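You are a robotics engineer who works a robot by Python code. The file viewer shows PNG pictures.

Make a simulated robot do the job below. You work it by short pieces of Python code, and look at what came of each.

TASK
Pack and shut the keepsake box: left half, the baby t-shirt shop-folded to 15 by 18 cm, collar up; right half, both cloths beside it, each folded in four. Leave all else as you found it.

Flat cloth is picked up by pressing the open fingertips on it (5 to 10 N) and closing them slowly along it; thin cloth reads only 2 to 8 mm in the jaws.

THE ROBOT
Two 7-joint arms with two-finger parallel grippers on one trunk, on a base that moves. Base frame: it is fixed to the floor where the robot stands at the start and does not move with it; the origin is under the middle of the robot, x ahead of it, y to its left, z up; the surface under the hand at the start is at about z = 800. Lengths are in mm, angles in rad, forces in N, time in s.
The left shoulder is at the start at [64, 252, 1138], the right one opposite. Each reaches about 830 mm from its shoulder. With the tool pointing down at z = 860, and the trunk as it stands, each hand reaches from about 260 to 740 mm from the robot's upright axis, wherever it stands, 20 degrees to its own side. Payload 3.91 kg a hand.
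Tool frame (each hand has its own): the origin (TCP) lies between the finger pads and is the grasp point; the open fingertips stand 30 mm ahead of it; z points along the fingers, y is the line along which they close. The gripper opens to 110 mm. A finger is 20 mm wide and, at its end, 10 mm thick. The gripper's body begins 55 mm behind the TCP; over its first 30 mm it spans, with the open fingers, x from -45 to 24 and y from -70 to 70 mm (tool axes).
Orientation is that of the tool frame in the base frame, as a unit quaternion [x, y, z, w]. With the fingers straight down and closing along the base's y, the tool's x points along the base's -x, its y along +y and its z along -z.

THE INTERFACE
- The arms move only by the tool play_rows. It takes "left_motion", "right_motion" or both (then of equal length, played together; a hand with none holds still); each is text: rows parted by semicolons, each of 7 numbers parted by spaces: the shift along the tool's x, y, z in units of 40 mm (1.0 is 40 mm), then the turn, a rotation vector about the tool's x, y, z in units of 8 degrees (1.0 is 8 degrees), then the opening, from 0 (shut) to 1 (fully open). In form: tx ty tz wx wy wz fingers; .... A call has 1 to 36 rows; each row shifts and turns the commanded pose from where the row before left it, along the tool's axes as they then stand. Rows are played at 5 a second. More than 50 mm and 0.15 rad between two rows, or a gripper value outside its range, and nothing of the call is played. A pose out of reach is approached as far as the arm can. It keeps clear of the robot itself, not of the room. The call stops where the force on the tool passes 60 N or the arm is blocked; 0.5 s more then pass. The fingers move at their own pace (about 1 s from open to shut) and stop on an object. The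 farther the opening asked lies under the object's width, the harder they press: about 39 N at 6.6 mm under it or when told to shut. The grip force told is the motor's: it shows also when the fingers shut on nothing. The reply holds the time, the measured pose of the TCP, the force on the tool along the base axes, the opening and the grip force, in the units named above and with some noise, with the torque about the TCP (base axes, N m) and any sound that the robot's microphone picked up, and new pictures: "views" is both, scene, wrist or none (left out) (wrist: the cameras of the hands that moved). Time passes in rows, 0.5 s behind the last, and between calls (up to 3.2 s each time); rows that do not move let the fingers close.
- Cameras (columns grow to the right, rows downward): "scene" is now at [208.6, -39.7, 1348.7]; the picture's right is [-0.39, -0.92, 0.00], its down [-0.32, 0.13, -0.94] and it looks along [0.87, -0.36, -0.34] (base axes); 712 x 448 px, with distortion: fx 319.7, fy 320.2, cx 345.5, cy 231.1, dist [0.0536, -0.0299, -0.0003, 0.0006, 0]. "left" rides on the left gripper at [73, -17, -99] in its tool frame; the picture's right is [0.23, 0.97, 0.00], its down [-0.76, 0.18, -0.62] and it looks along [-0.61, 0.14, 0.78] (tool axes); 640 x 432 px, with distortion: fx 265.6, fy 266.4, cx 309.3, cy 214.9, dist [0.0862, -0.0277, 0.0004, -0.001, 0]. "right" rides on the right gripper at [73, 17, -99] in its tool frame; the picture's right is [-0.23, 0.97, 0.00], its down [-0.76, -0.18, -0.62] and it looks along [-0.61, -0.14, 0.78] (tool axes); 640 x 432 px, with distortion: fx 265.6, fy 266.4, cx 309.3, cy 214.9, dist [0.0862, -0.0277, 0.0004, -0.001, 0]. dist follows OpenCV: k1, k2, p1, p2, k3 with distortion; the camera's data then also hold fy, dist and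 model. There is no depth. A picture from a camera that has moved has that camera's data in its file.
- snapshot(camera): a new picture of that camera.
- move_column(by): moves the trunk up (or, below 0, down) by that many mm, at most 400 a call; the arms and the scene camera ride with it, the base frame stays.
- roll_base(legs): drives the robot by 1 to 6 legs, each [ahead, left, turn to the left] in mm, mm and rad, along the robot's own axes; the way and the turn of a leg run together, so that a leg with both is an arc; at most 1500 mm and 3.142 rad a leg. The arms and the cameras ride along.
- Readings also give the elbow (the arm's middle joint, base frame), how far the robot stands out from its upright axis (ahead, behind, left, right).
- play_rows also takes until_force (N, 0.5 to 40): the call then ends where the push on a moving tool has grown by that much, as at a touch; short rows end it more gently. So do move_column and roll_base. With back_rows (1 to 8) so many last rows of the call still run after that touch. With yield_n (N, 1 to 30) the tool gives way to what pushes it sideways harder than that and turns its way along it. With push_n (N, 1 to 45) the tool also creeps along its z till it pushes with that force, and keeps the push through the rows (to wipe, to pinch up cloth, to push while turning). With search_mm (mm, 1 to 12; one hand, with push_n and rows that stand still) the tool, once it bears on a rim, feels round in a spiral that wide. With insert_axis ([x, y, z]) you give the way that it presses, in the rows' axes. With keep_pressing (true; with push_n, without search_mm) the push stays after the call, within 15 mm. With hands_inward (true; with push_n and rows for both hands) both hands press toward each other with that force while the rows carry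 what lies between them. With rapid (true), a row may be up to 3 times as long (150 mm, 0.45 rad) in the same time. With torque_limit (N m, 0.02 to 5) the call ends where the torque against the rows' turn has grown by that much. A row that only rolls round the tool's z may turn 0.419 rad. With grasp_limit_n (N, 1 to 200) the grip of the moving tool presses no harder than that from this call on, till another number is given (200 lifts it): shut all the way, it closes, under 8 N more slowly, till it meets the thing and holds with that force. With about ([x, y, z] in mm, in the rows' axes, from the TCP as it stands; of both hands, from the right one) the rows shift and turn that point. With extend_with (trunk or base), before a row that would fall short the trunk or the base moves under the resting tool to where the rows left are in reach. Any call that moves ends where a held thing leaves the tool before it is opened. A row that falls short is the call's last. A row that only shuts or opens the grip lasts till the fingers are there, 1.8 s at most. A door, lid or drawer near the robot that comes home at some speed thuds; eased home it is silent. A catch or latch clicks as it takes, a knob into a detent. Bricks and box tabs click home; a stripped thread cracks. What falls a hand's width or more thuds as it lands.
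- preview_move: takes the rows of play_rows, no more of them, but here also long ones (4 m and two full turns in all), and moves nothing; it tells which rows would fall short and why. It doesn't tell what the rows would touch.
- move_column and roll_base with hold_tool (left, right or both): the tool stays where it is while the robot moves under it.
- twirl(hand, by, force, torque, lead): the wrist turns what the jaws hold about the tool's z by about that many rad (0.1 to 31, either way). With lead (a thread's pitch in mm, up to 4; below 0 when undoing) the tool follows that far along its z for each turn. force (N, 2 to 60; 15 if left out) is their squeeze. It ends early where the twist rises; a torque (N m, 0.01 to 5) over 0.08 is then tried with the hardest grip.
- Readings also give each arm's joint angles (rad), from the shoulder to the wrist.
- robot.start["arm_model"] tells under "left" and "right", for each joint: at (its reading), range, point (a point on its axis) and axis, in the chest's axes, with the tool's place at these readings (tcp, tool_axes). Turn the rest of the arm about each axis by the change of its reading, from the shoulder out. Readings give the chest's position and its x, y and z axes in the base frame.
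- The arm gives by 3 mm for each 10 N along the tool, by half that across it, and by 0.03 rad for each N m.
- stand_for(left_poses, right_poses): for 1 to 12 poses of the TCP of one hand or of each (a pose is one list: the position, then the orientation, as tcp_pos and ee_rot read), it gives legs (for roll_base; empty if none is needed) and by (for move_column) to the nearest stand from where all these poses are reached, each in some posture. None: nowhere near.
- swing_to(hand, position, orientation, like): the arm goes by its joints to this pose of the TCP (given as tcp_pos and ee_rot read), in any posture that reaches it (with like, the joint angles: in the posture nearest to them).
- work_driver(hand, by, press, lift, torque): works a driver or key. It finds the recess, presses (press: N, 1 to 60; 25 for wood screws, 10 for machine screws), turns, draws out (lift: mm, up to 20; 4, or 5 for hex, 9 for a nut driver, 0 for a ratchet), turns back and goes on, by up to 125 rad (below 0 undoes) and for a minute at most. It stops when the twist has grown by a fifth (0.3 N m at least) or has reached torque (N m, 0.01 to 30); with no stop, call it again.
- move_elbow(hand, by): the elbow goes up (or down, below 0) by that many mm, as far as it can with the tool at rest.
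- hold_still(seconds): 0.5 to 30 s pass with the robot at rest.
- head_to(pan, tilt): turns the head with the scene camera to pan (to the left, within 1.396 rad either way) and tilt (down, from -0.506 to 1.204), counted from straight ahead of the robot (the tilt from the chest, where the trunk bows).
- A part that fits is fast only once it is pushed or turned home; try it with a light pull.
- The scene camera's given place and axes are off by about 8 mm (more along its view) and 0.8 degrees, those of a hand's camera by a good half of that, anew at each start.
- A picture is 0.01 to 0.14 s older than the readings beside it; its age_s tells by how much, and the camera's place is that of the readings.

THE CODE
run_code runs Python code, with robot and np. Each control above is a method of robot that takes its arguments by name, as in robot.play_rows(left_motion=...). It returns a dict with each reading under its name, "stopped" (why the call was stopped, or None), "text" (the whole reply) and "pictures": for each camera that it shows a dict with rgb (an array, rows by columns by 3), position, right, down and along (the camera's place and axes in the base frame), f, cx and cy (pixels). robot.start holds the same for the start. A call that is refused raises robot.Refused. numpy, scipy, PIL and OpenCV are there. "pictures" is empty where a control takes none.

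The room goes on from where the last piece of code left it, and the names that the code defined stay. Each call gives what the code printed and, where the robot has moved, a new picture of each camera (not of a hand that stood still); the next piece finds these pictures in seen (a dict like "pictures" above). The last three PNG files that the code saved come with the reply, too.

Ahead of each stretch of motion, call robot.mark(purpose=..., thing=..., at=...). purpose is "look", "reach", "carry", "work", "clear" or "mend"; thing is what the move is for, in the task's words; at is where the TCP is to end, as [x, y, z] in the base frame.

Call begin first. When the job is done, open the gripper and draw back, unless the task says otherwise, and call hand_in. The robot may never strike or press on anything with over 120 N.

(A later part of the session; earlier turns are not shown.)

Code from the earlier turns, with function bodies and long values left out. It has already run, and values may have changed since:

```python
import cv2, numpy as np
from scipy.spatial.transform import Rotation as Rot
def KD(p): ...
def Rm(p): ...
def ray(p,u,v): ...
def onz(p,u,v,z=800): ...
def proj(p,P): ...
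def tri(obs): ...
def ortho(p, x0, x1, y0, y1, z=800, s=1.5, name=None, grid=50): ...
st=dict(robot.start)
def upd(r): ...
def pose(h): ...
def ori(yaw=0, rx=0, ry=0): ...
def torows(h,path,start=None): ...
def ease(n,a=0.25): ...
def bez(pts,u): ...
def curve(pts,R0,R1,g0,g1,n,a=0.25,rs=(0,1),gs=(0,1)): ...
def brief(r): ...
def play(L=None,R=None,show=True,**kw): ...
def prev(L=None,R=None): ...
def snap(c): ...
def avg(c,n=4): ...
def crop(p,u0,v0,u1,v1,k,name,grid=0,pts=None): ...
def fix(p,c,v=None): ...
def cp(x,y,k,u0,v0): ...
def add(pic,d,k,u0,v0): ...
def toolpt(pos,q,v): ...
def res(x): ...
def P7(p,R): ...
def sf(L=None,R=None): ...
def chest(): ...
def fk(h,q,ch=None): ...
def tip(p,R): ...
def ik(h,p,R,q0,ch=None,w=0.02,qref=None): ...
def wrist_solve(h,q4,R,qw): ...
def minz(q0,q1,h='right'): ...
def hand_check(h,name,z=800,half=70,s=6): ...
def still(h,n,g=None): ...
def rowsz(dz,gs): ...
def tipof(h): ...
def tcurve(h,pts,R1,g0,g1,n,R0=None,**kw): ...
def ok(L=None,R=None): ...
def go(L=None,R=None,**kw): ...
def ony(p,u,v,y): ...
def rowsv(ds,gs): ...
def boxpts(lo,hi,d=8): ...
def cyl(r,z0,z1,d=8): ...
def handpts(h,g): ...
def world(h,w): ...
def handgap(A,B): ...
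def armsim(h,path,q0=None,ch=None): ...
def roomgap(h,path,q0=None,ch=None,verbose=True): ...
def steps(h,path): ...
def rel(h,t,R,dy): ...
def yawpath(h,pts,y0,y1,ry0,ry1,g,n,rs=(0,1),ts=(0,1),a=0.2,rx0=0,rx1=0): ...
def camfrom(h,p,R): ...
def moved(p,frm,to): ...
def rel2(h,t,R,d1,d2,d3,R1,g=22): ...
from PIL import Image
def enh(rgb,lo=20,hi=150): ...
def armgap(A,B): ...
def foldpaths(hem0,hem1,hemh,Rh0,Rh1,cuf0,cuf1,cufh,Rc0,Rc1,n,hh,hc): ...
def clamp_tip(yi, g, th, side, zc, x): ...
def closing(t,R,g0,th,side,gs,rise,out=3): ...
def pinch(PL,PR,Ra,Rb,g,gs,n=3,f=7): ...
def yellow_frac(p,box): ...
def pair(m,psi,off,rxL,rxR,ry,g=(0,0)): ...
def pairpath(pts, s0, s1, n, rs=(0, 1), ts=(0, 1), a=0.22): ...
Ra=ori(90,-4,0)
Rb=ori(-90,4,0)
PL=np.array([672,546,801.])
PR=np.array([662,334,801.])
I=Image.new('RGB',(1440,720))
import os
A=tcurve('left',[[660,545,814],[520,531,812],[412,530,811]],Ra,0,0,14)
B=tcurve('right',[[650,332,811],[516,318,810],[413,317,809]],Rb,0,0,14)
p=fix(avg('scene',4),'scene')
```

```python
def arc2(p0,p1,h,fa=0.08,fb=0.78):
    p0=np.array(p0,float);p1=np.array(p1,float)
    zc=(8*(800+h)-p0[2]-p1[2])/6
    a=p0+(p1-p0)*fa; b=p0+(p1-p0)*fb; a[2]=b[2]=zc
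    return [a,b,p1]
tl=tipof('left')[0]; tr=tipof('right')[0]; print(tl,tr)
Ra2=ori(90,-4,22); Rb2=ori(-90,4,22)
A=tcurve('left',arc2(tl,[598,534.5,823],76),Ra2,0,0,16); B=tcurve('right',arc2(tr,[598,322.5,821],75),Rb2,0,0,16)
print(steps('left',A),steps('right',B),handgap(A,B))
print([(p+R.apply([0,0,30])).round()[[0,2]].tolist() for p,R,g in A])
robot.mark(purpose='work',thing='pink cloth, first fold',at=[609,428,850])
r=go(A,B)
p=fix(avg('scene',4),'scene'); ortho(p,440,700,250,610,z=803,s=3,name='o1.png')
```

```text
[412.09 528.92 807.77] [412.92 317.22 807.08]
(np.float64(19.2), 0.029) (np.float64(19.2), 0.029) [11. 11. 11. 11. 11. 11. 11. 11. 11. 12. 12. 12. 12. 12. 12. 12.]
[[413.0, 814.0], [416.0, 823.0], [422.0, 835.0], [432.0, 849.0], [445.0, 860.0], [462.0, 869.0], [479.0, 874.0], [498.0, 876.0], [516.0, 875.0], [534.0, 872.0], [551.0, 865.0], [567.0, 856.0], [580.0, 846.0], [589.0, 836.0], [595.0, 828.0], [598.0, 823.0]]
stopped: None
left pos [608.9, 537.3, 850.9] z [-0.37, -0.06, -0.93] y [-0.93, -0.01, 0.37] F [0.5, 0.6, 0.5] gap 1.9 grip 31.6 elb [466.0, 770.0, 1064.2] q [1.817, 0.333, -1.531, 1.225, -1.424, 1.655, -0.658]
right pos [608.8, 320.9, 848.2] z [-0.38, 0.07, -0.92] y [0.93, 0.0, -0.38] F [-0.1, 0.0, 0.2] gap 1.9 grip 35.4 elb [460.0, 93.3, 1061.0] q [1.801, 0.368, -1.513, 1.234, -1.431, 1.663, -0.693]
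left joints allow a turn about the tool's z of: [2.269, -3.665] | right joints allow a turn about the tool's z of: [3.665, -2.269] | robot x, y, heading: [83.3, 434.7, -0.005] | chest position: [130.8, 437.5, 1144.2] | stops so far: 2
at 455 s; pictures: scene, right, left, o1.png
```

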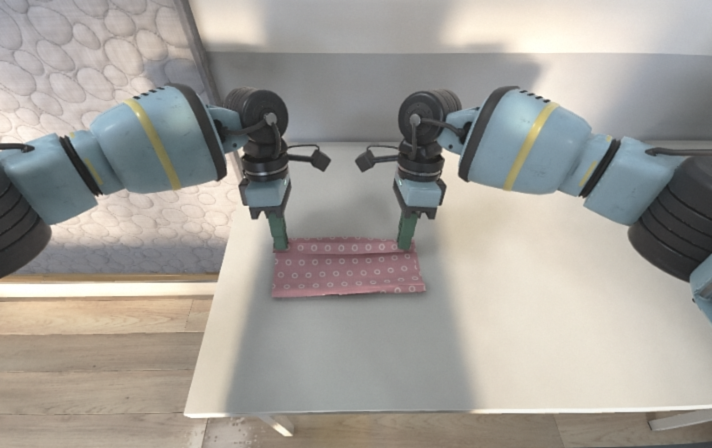

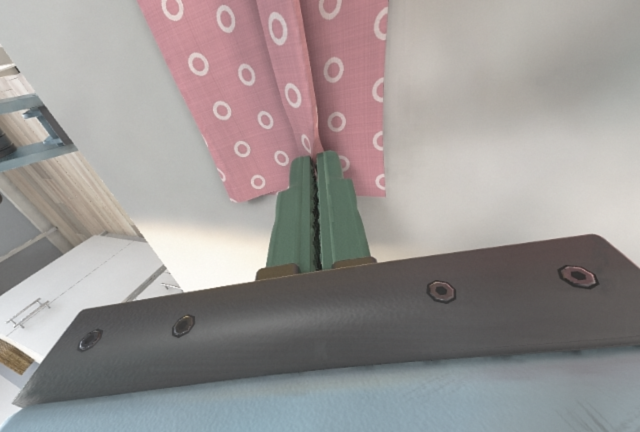

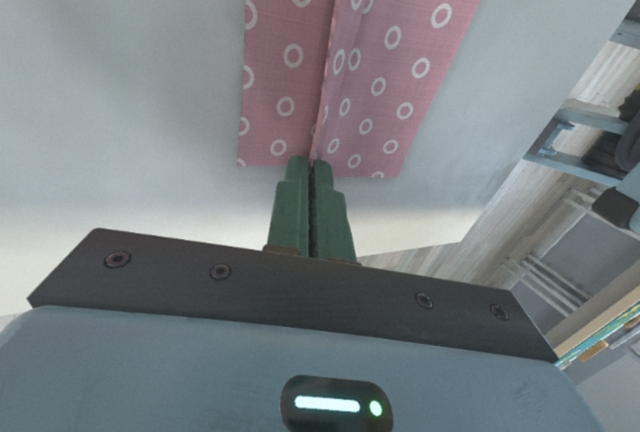

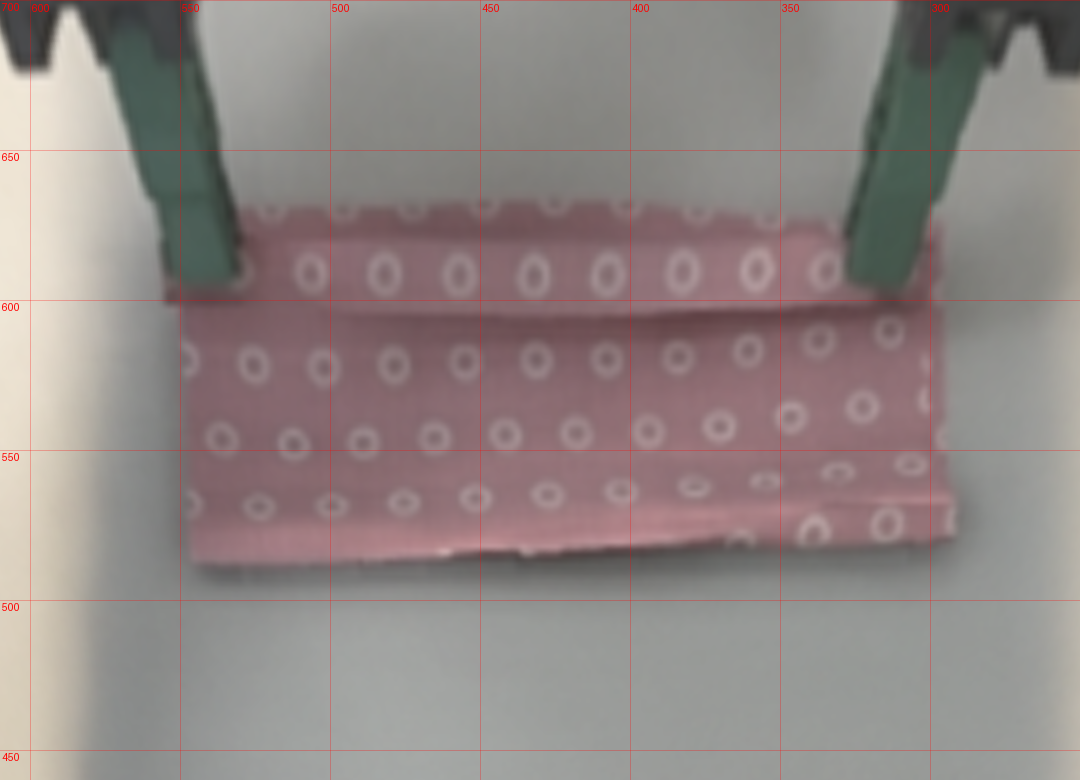

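```python
def stroke(h,yaw,rx,dz):
    t,R=tipof(h); y=t[1]; out=[]
    for x,z,ry,g in [(597,821,22,24),(596,819,21,24),(596,817,19,24),(598,815,16,24),(604,813.5,13,24),(614,812.5,10,24),(627,812,8,24),(641,812,7,24),(655,814,6,24),(667,822,5,24),(674,838,4,24),(675,858,3,24),(672,875,2,24),(670,882,2,24)]:
        Q=ori(yaw,rx,ry); out.append((tip([x,y,z+dz],Q),Q,g))
    return out
A=stroke('left',90,-4,1.5); B=stroke('right',-90,4,-1)
print(steps('left',A),steps('right',B),handgap(A,B))
robot.mark(purpose='clear',thing='pink cloth, first fold',at=[671,428,912])
r=go(A,B)
p=fix(avg('scene',4),'scene'); ortho(p,440,700,250,610,z=804,s=3,name='o1.png')
```

```text
(np.float64(20.0), 0.052) (np.float64(20.0), 0.052) [12. 12. 12. 12. 12. 12. 12. 12. 12. 12. 12. 12. 12. 12.]
stopped: None
left pos [671.3, 537.9, 913.9] z [-0.04, -0.07, -1.0] y [-1.0, -0.0, 0.04] F [0.1, -0.3, -0.5] gap 24.0 grip 0.0 elb [470.0, 779.0, 1103.9] q [1.939, 0.361, -1.499, 1.286, -1.597, 1.543, -0.646]
right pos [671.9, 321.4, 911.1] z [-0.04, 0.07, -1.0] y [1.0, 0.0, -0.04] F [-0.1, -0.6, -0.2] gap 24.0 grip 0.0 elb [465.0, 85.8, 1101.0] q [1.925, 0.391, -1.487, 1.3, -1.614, 1.55, -0.668]
left joints allow a turn about the tool's z of: [2.269, -3.665] | right joints allow a turn about the tool's z of: [3.665, -2.269] | robot x, y, heading: [83.3, 434.7, -0.005] | chest position: [130.8, 437.4, 1144.2] | stops so far: 2
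at 458 s; pictures: scene, right, left, o1.png
```

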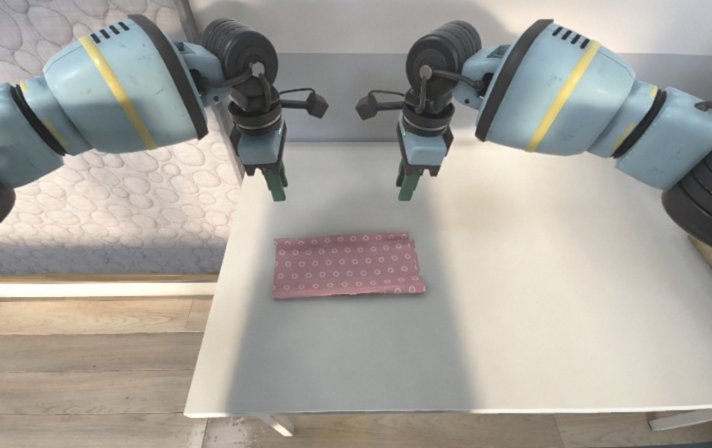

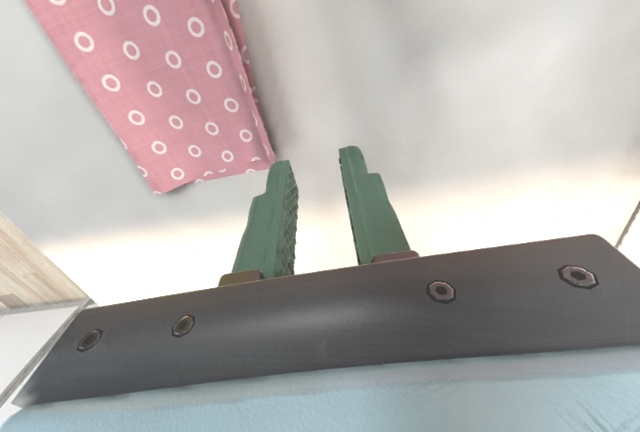

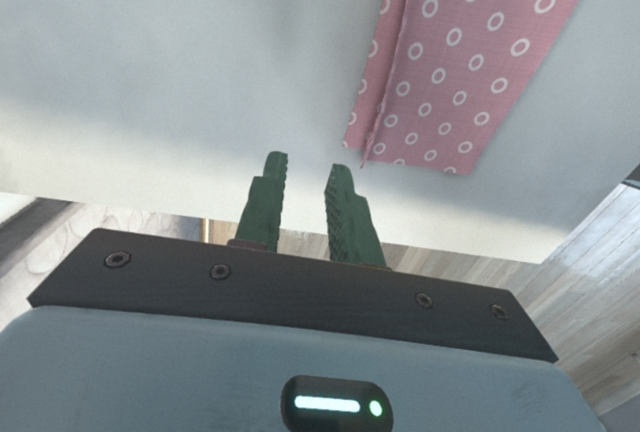

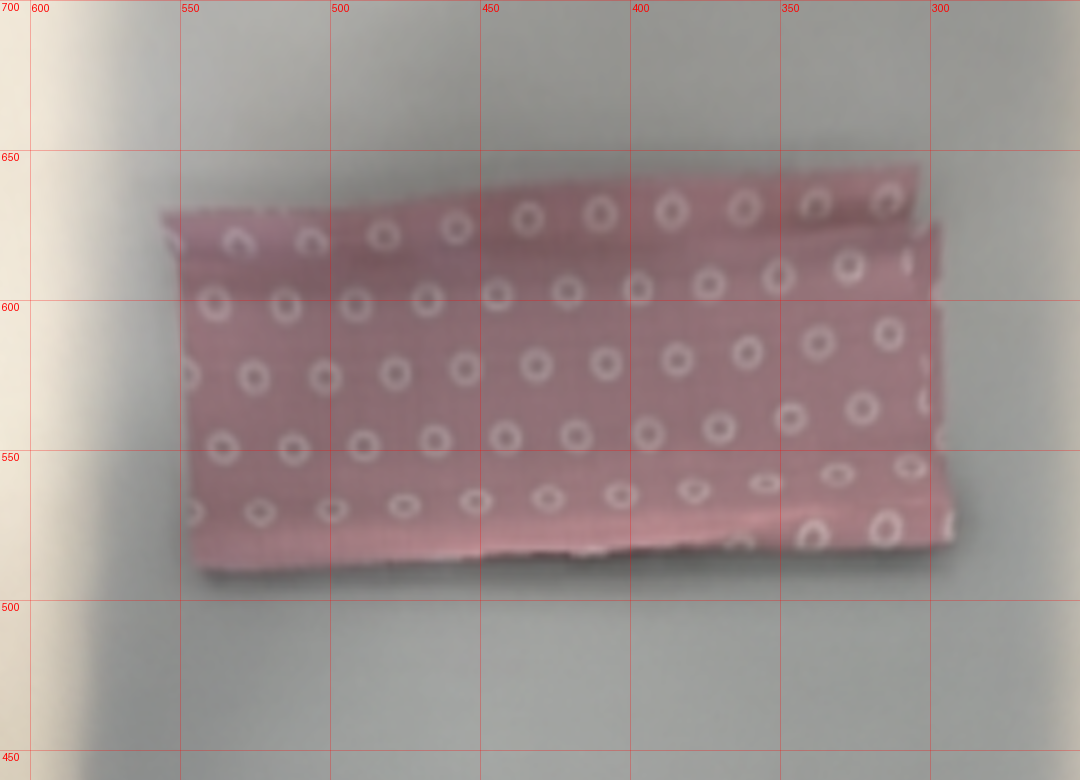

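```python
pl=fix(avg('left',4),'left'); pr=fix(avg('right',4),'right'); ps=fix(avg('scene',6),'scene')
crop(pl,300,0,600,200,4,'c1.png',grid=20); crop(pr,20,0,320,210,4,'c2.png',grid=20); crop(ps,260,220,440,310,7,'c3.png',grid=10)
print(pl['position'],pr['position'],ps['position'])
```

```text
[ 691.99  471.58 1020.75] [ 686.91  382.5  1006.83] [ 280.27  435.41 1287.78]
at 458 s; pictures: c1.png, c2.png, c3.png
```

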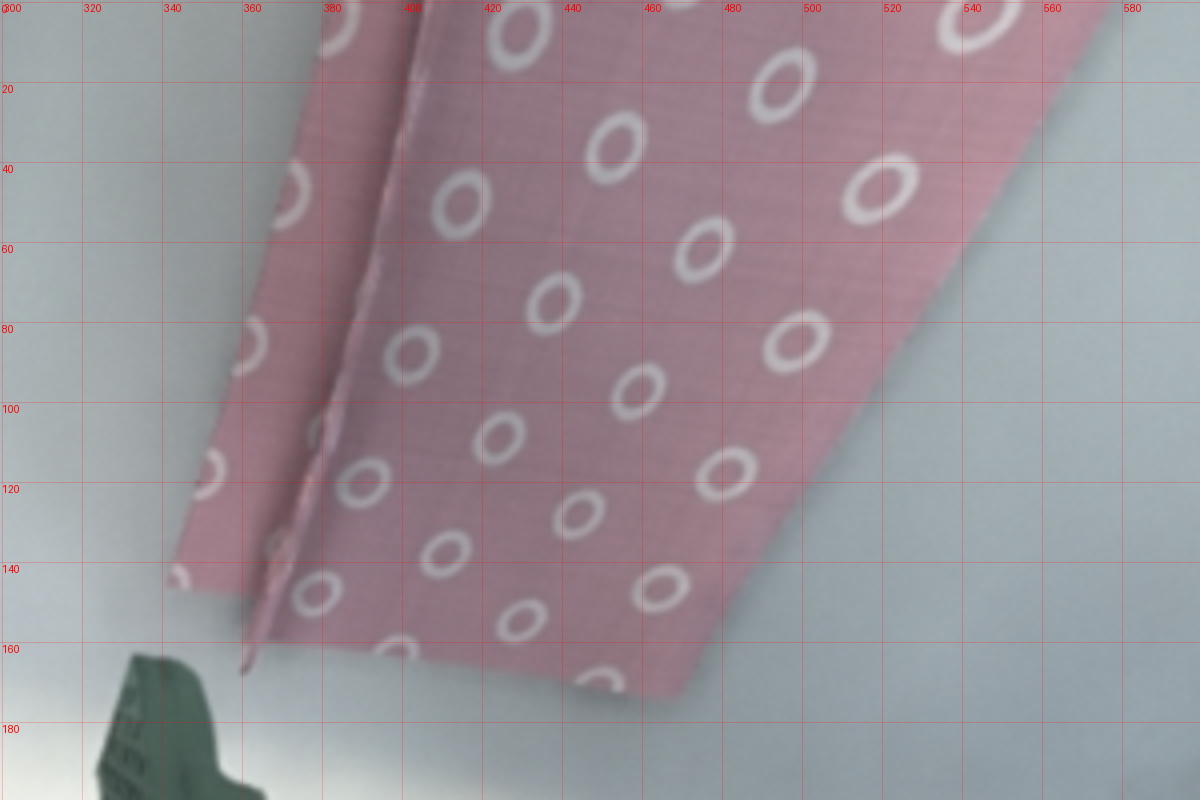

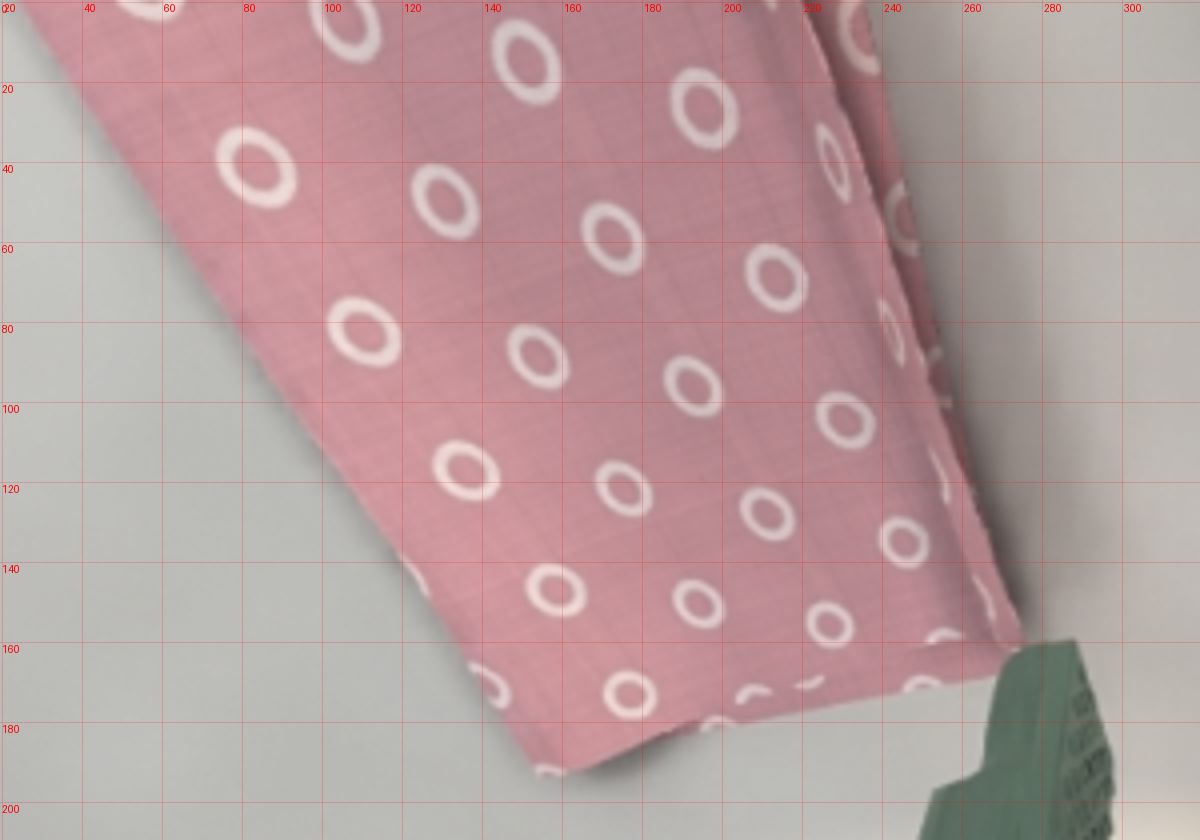

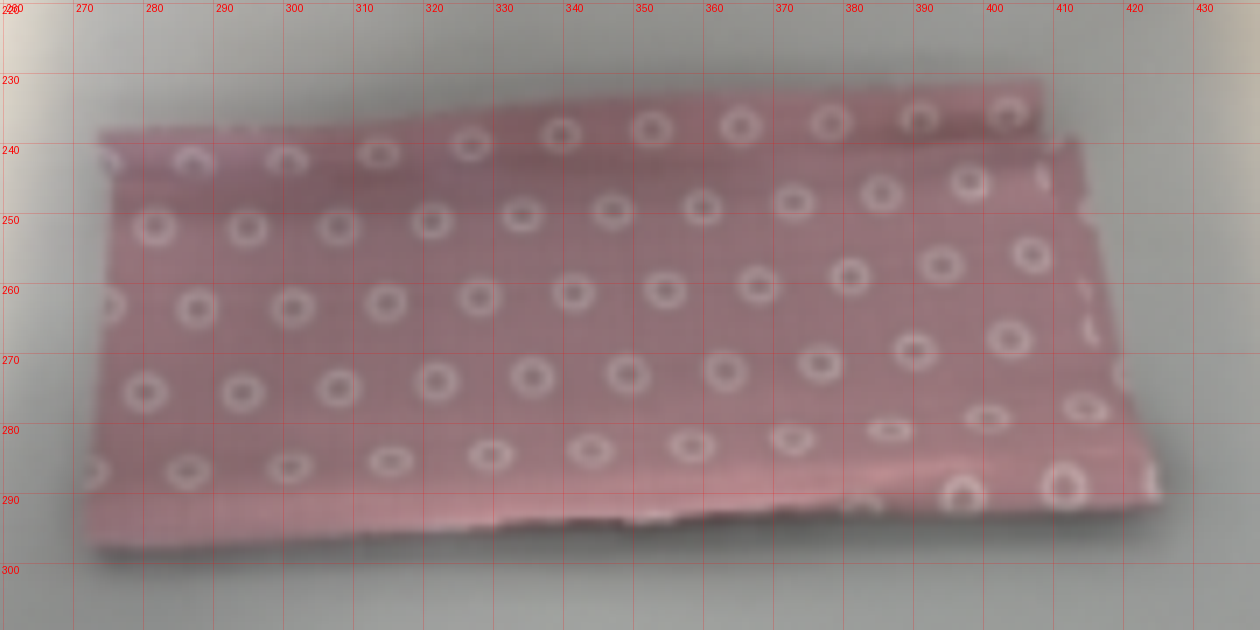

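```python
print('lip L',tri([(pl,361,168),(ps,273.5,238)]))
print('lip R',tri([(pr,275.5,161),(ps,408.7,230.5)]))
print('fold R',tri([(pr,156,192),(ps,424.3,289)]))
print('fold L',tri([(pl,469,174),(ps,271.5,297)]))
for a,b in [((176.7,173),(414.5,278)),((158.3,147),(400.5,279.3)),((194,150.5),(403.7,268)),((227,155.7),(407,256)),((245.3,135),(398,245.5)),((211,128),(394,257.3)),((175.3,121.7),(390.3,269.5)),((136,117),(386.5,281)),((142,171),(411.5,289))]:
    X,e=tri([(pr,*a),(ps,*b)]); print('ringR',X.round(1),np.round(e,1))
for a,b in [((378.7,148),(281.5,252)),((429.7,154.7),(280.2,275.5)),((410.7,138),(287.7,263.5)),((464.5,146.5),(286.3,287))]:
    X,e=tri([(pl,*a),(ps,*b)]); print('ringL',X.round(1),np.round(e,1))
def online(p,u,v,q,poly):
    poly=np.array(poly,float); P=np.concatenate([np.linspace(poly[i],poly[i+1],40) for i in range(len(poly)-1)])
    zs=np.arange(798,845,0.5); X=np.array([onz(p,u,v,z) for z in zs]); uv=proj(q,X)
    d=np.linalg.norm(uv[:,None]-P[None],axis=2).min(1); i=d.argmin(); return X[i].round(1),d[i].round(1)
for u,v in [(286,238),(300,238),(315,237),(325,235.3)]: print(online(ps,u,v,pl,[(361,168),(373,135),(384,100),(396,50),(407,0)]))
for u,v in [(360,232.7),(375,232.3),(390,231.7),(403,231)]: print(online(ps,u,v,pr,[(276,161),(262,122),(249,90),(237,45),(222,0)]))
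ortho(pr,490,670,270,400,z=803,s=6,name='o1.png',grid=10); ortho(pl,490,670,460,590,z=803,s=6,name='o2.png',grid=10)
```

```text
lip L (array([617.56, 551.89, 820.36]), [0.6519338816721846, 0.6519338816721245])
lip R (array([633.77, 307.51, 819.52]), [0.450161667485843, 0.4501616674858318])
fold R (array([520.41, 295.62, 809.92]), [0.39524484707709895, 0.39524484707705765])
fold L (array([511.46, 545.42, 803.61]), [0.2760968011467346, 0.27609680114652047])
ringR [543.7 307.2 804.7] [0.3 0.3]
ringR [541.3 331.1 804.9] [0. 0.]
ringR [565.5 322.  801.1] [0. 0.]
ringR [590.4 312.8 801.1] [0. 0.]
ringR [612.2 326.7 802.8] [0.1 0.1]
ringR [587.5 336.5 801.5] [0.2 0.2]
ringR [562.6 345.8 801.2] [0. 0.]
ringR [538.1 355.1 805.1] [0.1 0.1]
ringR [520.5 316.3 810.1] [0. 0.]
ringL [601. 539. 800.] [0.5 0.5]
ringL [553.4 536.4 799.2] [0.4 0.4]
ringL [577.  525.7 799.6] [0.5 0.5]
ringL [529.5 523.1 802.8] [0.5 0.5]
(array([617.6, 530.3, 820.5]), np.float64(0.1))
(array([618.1, 505.4, 819.5]), np.float64(0.3))
(array([620.9, 478.7, 818.5]), np.float64(0.5))
(array([623.9, 460.7, 819.5]), np.float64(0.5))
(array([632. , 396.6, 816. ]), np.float64(0.2))
(array([631.7, 369. , 817.5]), np.float64(0.4))
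(array([632.5, 341.4, 818. ]), np.float64(0.4))
(array([633.6, 317.4, 818.5]), np.float64(0.3))
at 458 s; pictures: o1.png, o2.png
```

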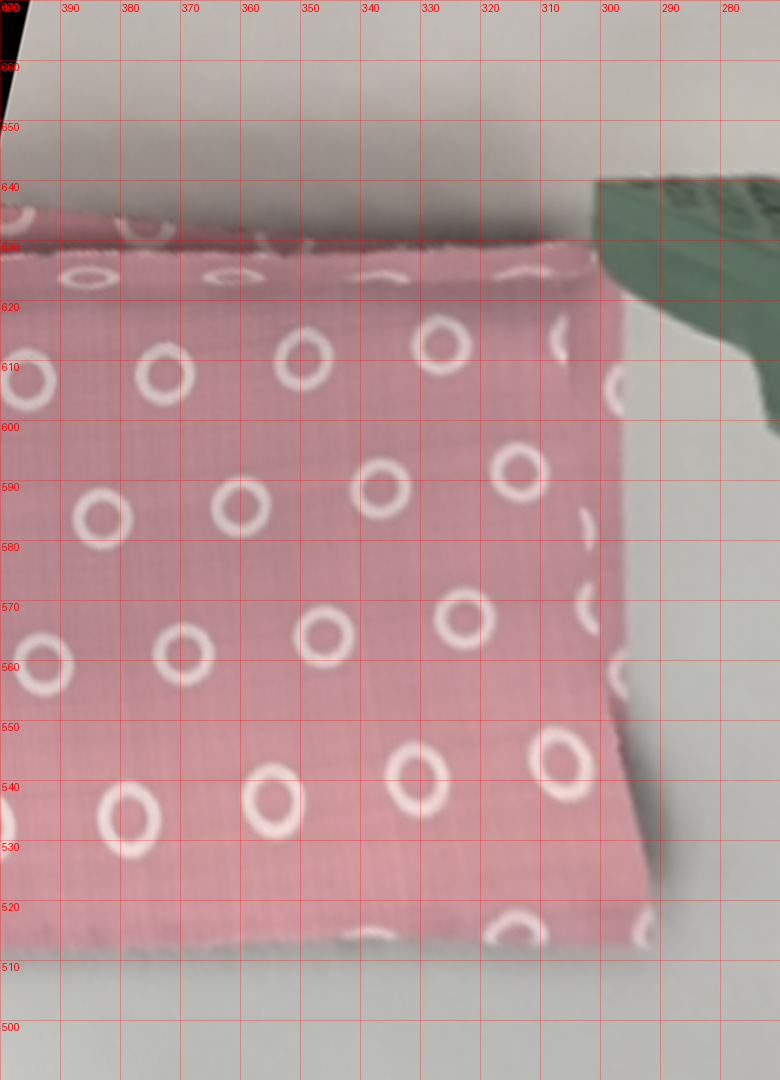

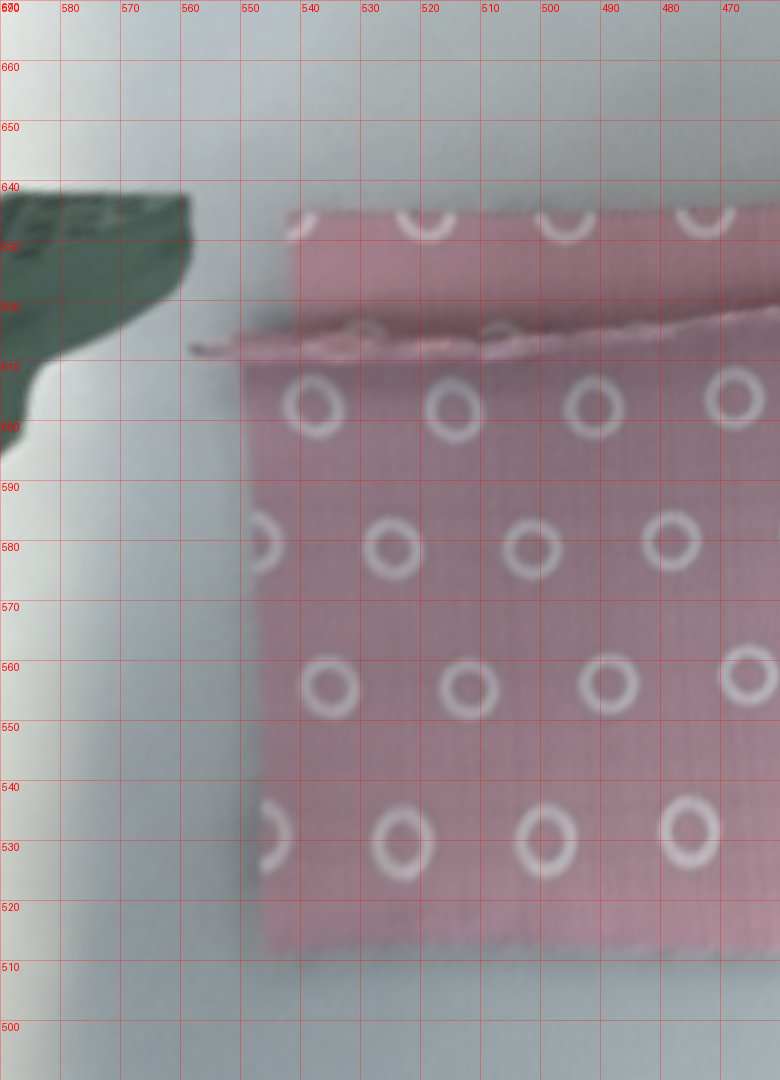

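```python
def patpath(h,y0,y1,rx0,hx,y,z0,g):
    t,R=tipof(h)
    P=yawpath(h,[[640,t[1],888],[hx-22,y,862],[hx,y,z0+25]],y0,y1,2,0,24,14,rs=(0,0.9),ts=(0,0.9),rx0=rx0,rx1=0,a=0.15)
    P=[(p,Q,24+(g-24)*min(1,(i+1)/9)) for i,(p,Q,_) in enumerate(P)]
    Q=P[-1][1]
    for dx,dz in [(4,19),(8,12),(11,6),(12.5,2),(13,0),(13,0),(13,0),(13,3),(12,12),(9,26),(5,38),(3,44)]:
        P.append((tip([hx+dx,y,z0+dz],Q),Q,g))
    return P
A=patpath('left',90,182.5,-4,611.5,506,803.5,56); B=patpath('right',-90,3,4,619,347,800.5,56)
print(steps('left',A),steps('right',B),handgap(A,B),armgap(A,B)); print(ok(A,B))
print([(p+R.apply([0,0,30])).round().tolist() for p,R,g in A])
```

```text
(np.float64(14.3), 0.144) (np.float64(14.3), 0.145) [14. 14. 30. 52. 46. 32. 37. 46. 29. 24. 23. 21. 20. 19. 19. 19. 19. 19. 19. 19. 19. 19. 19. 19. 19. 19.] [95, 95, 90, 84, 82, 83, 86, 89, 80, 72, 64, 58, 57, 57, 57, 57, 57, 57, 57, 57, 57, 57, 57, 57, 57, 57]
True
[[667.0, 536.0, 884.0], [660.0, 535.0, 884.0], [652.0, 533.0, 883.0], [644.0, 531.0, 881.0], [636.0, 528.0, 879.0], [629.0, 525.0, 875.0], [623.0, 522.0, 871.0], [617.0, 518.0, 866.0], [611.0, 515.0, 861.0], [608.0, 511.0, 854.0], [606.0, 509.0, 846.0], [607.0, 507.0, 838.0], [610.0, 506.0, 832.0], [612.0, 506.0, 828.0], [616.0, 506.0, 822.0], [620.0, 506.0, 816.0], [622.0, 506.0, 810.0], [624.0, 506.0, 806.0], [624.0, 506.0, 804.0], [624.0, 506.0, 804.0], [624.0, 506.0, 804.0], [624.0, 506.0, 806.0], [624.0, 506.0, 816.0], [620.0, 506.0, 830.0], [616.0, 506.0, 842.0], [614.0, 506.0, 848.0]]
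at 458 s; pictures: scene
```

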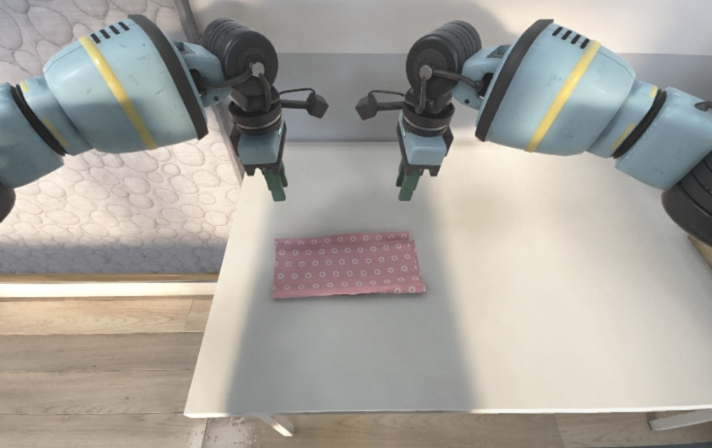

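```python
robot.mark(purpose='work',thing='pink cloth, smooth the folded edge',at=[628,426,832])
r=go(A,B)
ps=fix(avg('scene',6),'scene'); ortho(ps,440,700,250,610,z=802,s=3,name='o1.png')
```

```text
stopped: None
left pos [614.6, 506.0, 877.0] z [-0.0, 0.01, -1.0] y [0.05, -1.0, -0.01] F [0.1, 0.0, -0.2] gap 55.9 grip 0.1 elb [468.1, 776.0, 1086.2] q [1.887, 0.354, -1.557, 1.52, -1.714, 1.529, 1.216]
right pos [621.6, 347.0, 874.5] z [0.0, 0.0, -1.0] y [-0.05, 1.0, 0.0] F [-0.1, 0.1, 0.1] gap 55.9 grip 0.0 elb [462.9, 82.9, 1092.1] q [1.908, 0.398, -1.59, 1.522, -1.691, 1.494, -2.063]
left joints allow a turn about the tool's z of: [4.189, -1.745] | right joints allow a turn about the tool's z of: [5.061, -0.873] | robot x, y, heading: [83.3, 434.7, -0.005] | chest position: [130.9, 437.5, 1143.9] | stops so far: 2
at 464 s; pictures: scene, right, left, o1.png
```

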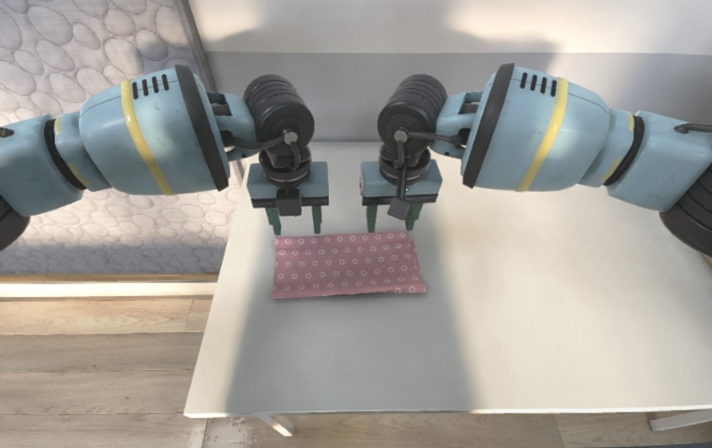

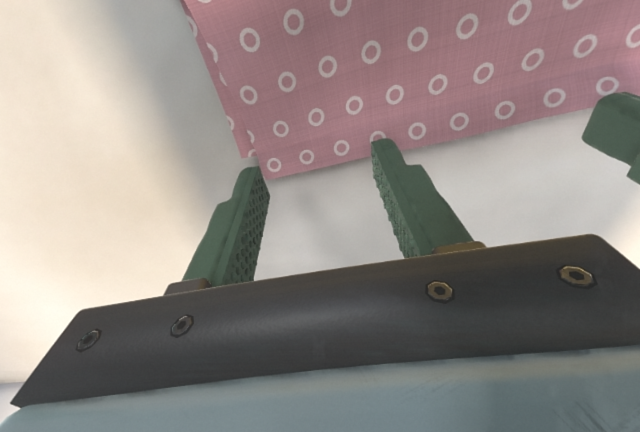

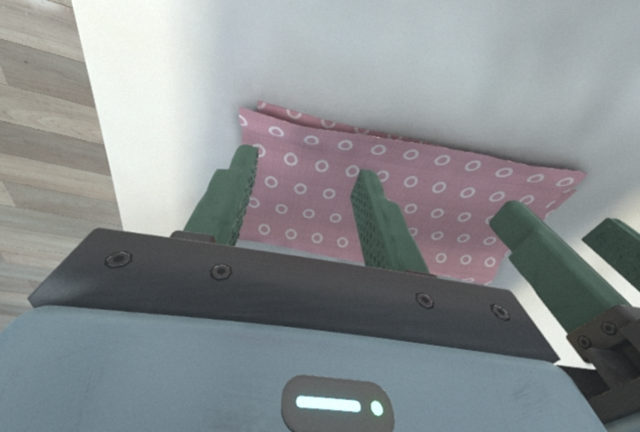

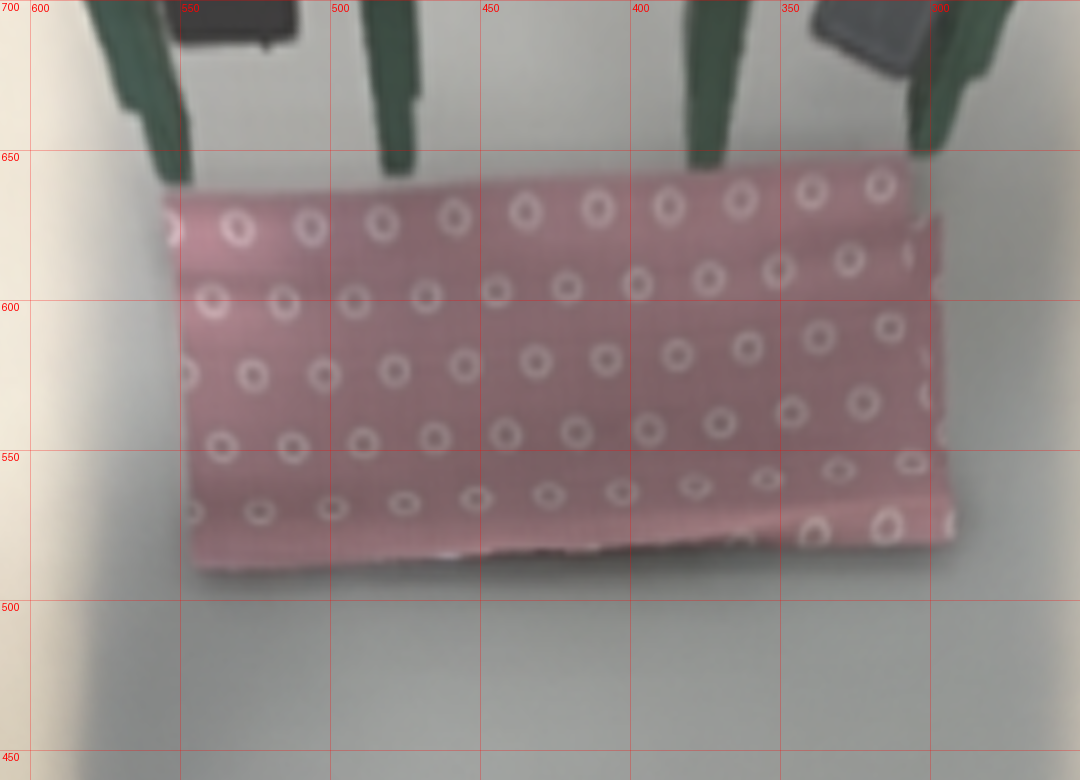

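```python
pl=fix(avg('left',4),'left'); pr=fix(avg('right',4),'right')
uv=proj(ps,np.array([[636,555,802],[648,306,802]],float)); print(uv)
print(tri([(pl,239.5,109.5),(ps,*uv[0])]),tri([(pl,585,171.5),(ps,*uv[1])]))
ortho(pr,500,660,270,400,z=802,s=6,name='o1.png',grid=10)
# fold-2 key poses
def fn(y,zt,rx,xf=611,xn=531,lf=12,ln=-12,yaw=0):
    Ra=ori(180+yaw,rx,lf); Rb=ori(yaw,rx,ln)
    return (tip([xf,y,zt],Ra),Ra,28),(tip([xn,y,zt],Rb),Rb,28)
for y,z,rx in [(317,802,-2.5),(420,880,-10),(515,825,-22),(515,825,-10),(560,815,-5)]:
    a,b=fn(y,z,rx); print(y,z,rx,handgap([a],[b]),armgap([a],[b]))
    print('  L',ok([a],None),' R',ok(None,[b]))
```

```text
[[274.97 235.76]
 [406.75 230.07]]
(array([628.09, 552.01, 812.76]), [0.30861982532530974, 0.30861982532501375]) (array([644.93, 307.52, 804.48]), [1.1925595150273522, 1.1925595150274784])
317 802 -2.5 [26.] [8]
PREVIEW: left hand would fall short: row 1 (row 1: the arm would meet the other arm; short by 104.0 mm and 0.105 rad; no clear posture reaches the last pose from here; it does with the base 71.0 mm ahead and -71.0 to the left and the trunk moved by -150.0; with extend_with the robot looks for a place from which the rows are in reach)
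  L False  R True
420 880 -10 [22.] [23]
  L True  R True
515 825 -22 [14.] [3]
PREVIEW: right hand would fall short: row 1 (row 1: the arm would meet the other arm; short by 122.0 mm and 0.262 rad; another posture of the arm reaches the last pose; with extend_with the robot looks for a place from which the rows are in reach)
  L True  R False
515 825 -10 [22.] [16]
  L True  R True
560 815 -5 [25.] [14]
PREVIEW: right hand would fall short: row 1 (row 1: the arm would meet the other arm; short by 57.0 mm and 0.07 rad; another posture of the arm reaches the last pose; with extend_with the robot looks for a place from which the rows are in reach)
  L True  R False
at 464 s; pictures: scene, o1.png
```

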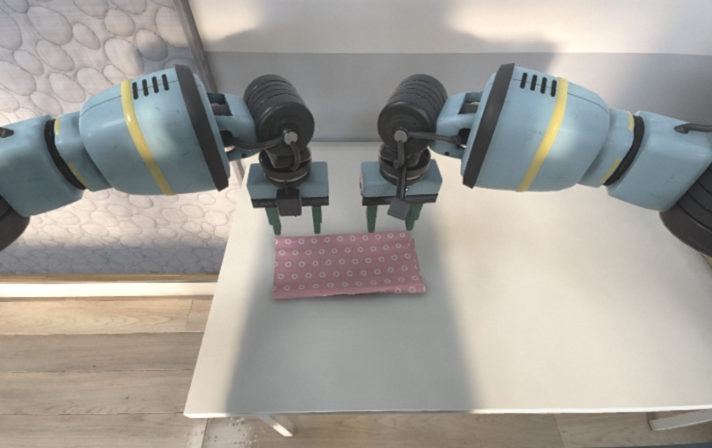

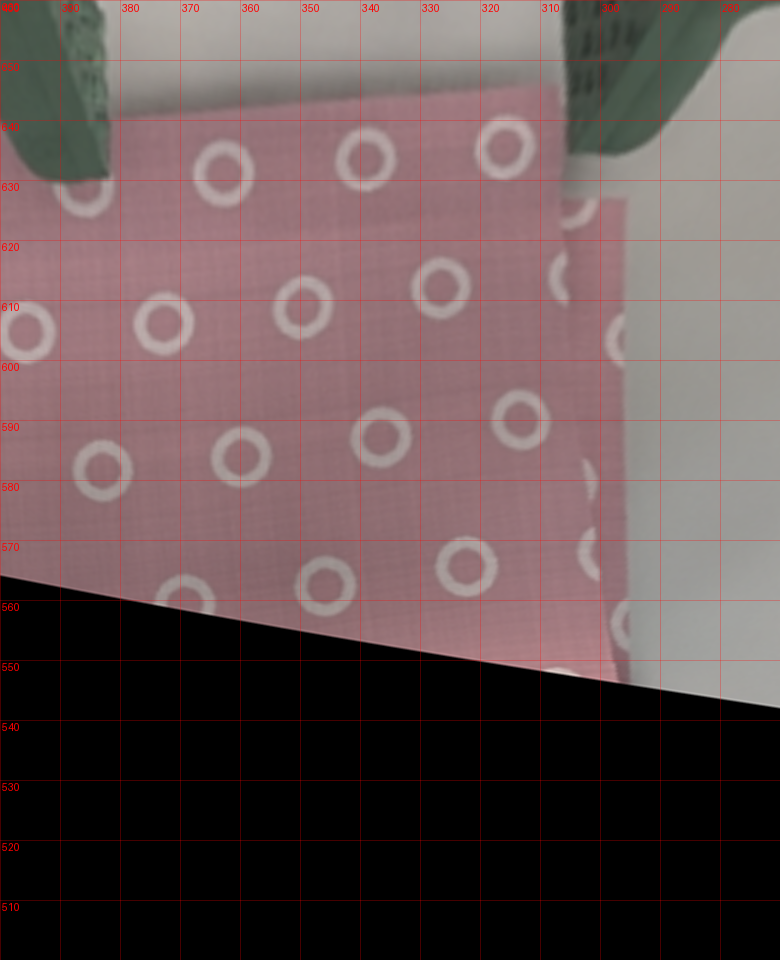

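```python
def fn(y,zt,rx,xf=611,xn=533,lf=14,ln=-14,yaw=0,g=28,dzl=2):
    Ra=ori(180+yaw,rx,lf); Rb=ori(yaw,rx,ln)
    return (tip([xf,y,zt+dzl],Ra),Ra,g),(tip([xn,y,zt],Rb),Rb,g)
def approach(lf,ln,n=12):
    a,b=fn(317,826,2.5,lf=lf,ln=ln)
    ta=a[0]+a[1].apply([0,0,30]); tb=b[0]+b[1].apply([0,0,30])
    A=tcurve('left',[[628,490,856],[622,400,862],[612,320,856],ta],a[1],56,28,n,rs=(0,0.55)); B=tcurve('right',[[560,345,856],[525,322,860],[530,317,850],tb],b[1],56,28,n,rs=(0,0.5))
    return A,B
for lf,ln in [(12,-12),(14,-14),(16,-16)]:
    A,B=approach(lf,ln)
    K=[fn(y,z,rx,lf=lf,ln=ln) for y,z,rx in [(317,802,2.5),(330,802,2.5),(345,850,0),(420,880,-6),(480,865,-10),(515,825,-12),(540,815,-6),(565,815,-2),(575,860,0)]]
    A2=A+[k[0] for k in K]; B2=B+[k[1] for k in K]
    print(lf,handgap(A2,B2),armgap(A2,B2)); print(ok(A2,B2))
```

```text
12 [12.  1.  1.  2.  2.  2. 13. 22. 28. 28. 26. 24. 24. 24. 25. 22. 20. 19. 22. 24. 25.] [50, 41, 34, 35, 42, 40, 33, 30, 30, 18, 11, 9, 9, 6, 17, 22, 19, 12, 14, 13, 13]
PREVIEW: left hand would fall short: row 10, 11, 12, 13, 14 (row 10: the arm would meet the robot's body; short by 11.0 mm and 0.0 rad; another posture of the arm reaches the last pose; with extend_with the robot looks for a place from which the rows are in reach)
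False
14 [12.  1.  1.  3.  2.  8. 19. 28. 35. 34. 32. 30. 30. 30. 32. 28. 25. 24. 28. 31. 32.] [50, 42, 37, 39, 48, 42, 36, 34, 31, 25, 20, 17, 17, 15, 23, 31, 27, 21, 22, 22, 22]
PREVIEW: left hand would fall short: row 10, 11, 12, 13, 14, 15 (row 10: the arm would meet the robot's body; short by 19.0 mm and 0.0 rad; another posture of the arm reaches the last pose; with extend_with the robot looks for a place from which the rows are in reach)
False
16 [12.  0.  2.  3.  2. 14. 26. 35. 41. 40. 38. 37. 37. 37. 38. 34. 31. 29. 34. 37. 38.] [51, 43, 40, 42, 50, 44, 40, 36, 32, 33, 28, 26, 26, 23, 27, 35, 35, 29, 30, 29, 25]
PREVIEW: left hand would fall short: row 9, 10, 11, 12, 13, 14, 15 (row 9: the arm would meet the robot's body; short by 10.0 mm and 0.0 rad; another posture of the arm reaches the last pose; with extend_with the robot looks for a place from which the rows are in reach)
False
at 464 s; pictures: scene
```

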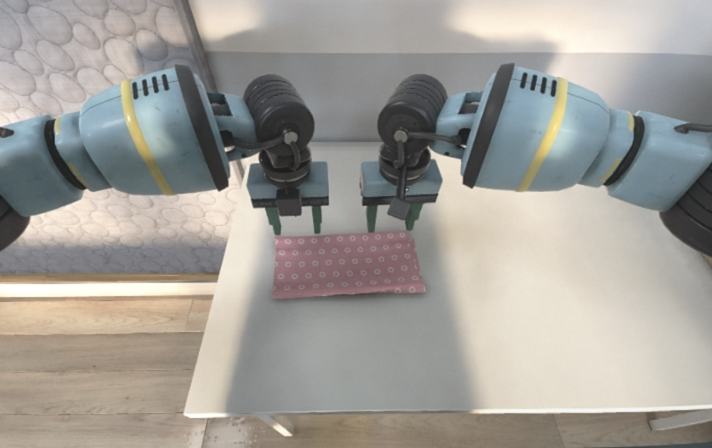

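```python
b0=np.array([83.3,434.7,0])
def shifted(P,dx,dy,dth):
    Z=Rot.from_euler('z',-dth); return [(b0+Z.apply(p-b0-[dx,dy,0]),Z*R,g) for p,R,g in P]
def short(L,R):
    t=robot.preview_move(left_motion=torows('left',L),right_motion=torows('right',R))['text']
    return 'OK' if 'every row is in reach' in t else ' / '.join(x[:130] for x in t.split('\n'))
A,B=approach(14,-14)
K=[fn(y,z,rx) for y,z,rx in [(317,802,2.5),(330,802,2.5),(345,850,0),(420,880,-6),(480,865,-10),(515,825,-12),(540,815,-6),(565,815,-2),(570,860,0)]]
A2=A[3:]+[k[0] for k in K]; B2=B[3:]+[k[1] for k in K]
for d in [(0,-20,0),(0,-35,0),(0,-50,0),(0,0,-0.05),(0,0,-0.08),(20,-20,0),(40,-20,0),(40,0,0),(0,30,-0.12),(0,60,-0.18)]:
    print(d,short(shifted(A2,*d),shifted(B2,*d)))
print([l for l in st['text'].split('\n') if l.startswith('stands')])
```

```text
(0, -20, 0) left hand would fall short: row 8, 9, 10, 11 (row 8: the arm would meet the robot's body; short by 9.0 mm and 0.0 rad; another pos
(0, -35, 0) OK
(0, -50, 0) OK
(0, 0, -0.05) left hand would fall short: row 8, 9, 10 (row 8: the arm would meet the robot's body; short by 4.0 mm and 0.0 rad; another posture
(0, 0, -0.08) OK
(20, -20, 0) OK
(40, -20, 0) OK
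(40, 0, 0) OK
(0, 30, -0.12) left hand would fall short: row 9, 10 (row 9: the arm would meet the robot's body; short by 8.0 mm and 0.0 rad; another posture of
(0, 60, -0.18) left hand would fall short: row 8, 9, 10 (row 8: the arm would meet the robot's body; short by 6.0 mm and 0.0 rad; another posture
['stands out: [630.0, 290.0, 410.0, 420.0]']
at 464 s; pictures: scene
```

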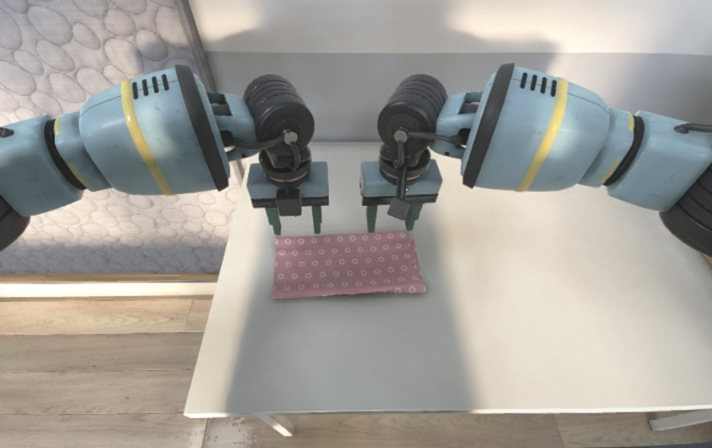

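```python
robot.mark(purpose='reach',thing='pink cloth, right edge',at=[572,317,856])
r=upd(robot.roll_base(legs=[[0,-45,0]])); brief(r)
def approach(n=13):
    a,b=fn(317,826,2.5)
    ta=a[0]+a[1].apply([0,0,30]); tb=b[0]+b[1].apply([0,0,30]); tl=tipof('left')[0]; tr=tipof('right')[0]
    A=tcurve('left',[[640,tl[1]+5,850],[645,tl[1]-30,858],[615,330,858],[612,317,846],ta],a[1],56,28,n,rs=(0,0.3),a=0.3); B=tcurve('right',[[560,tr[1]-12,848],[520,tr[1]-15,850],[528,315,850],tb],b[1],56,28,n,rs=(0,0.5),a=0.12)
    return A,B
A,B=approach(); print(steps('left',A),steps('right',B),handgap(A,B),armgap(A,B),ok(A,B))
```

```text
stopped: None
left pos [614.3, 459.7, 877.4] z [-0.0, 0.01, -1.0] y [0.05, -1.0, -0.01] F [-0.1, -0.2, -0.2] gap 55.9 grip 0.0 elb [467.8, 730.0, 1086.0] q [1.888, 0.353, -1.557, 1.52, -1.714, 1.529, 1.216]
right pos [621.7, 301.0, 874.3] z [0.0, 0.0, -1.0] y [-0.05, 1.0, 0.0] F [-0.2, -0.2, -0.2] gap 55.9 grip 0.1 elb [463.0, 38.1, 1091.9] q [1.908, 0.398, -1.59, 1.52, -1.691, 1.494, -2.063]
robot x, y, heading: [82.7, 389.4, -0.001] | chest position: [130.7, 391.6, 1143.8] | stops so far: 2
(np.float64(16.8), 0.077) (np.float64(11.3), 0.042) [19. 15.  6.  2.  5. 14. 23. 29. 35. 38. 36. 32. 30.] [58, 62, 60, 62, 68, 65, 58, 51, 45, 38, 32, 26, 23] True
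at 465 s; pictures: scene, right, left
```

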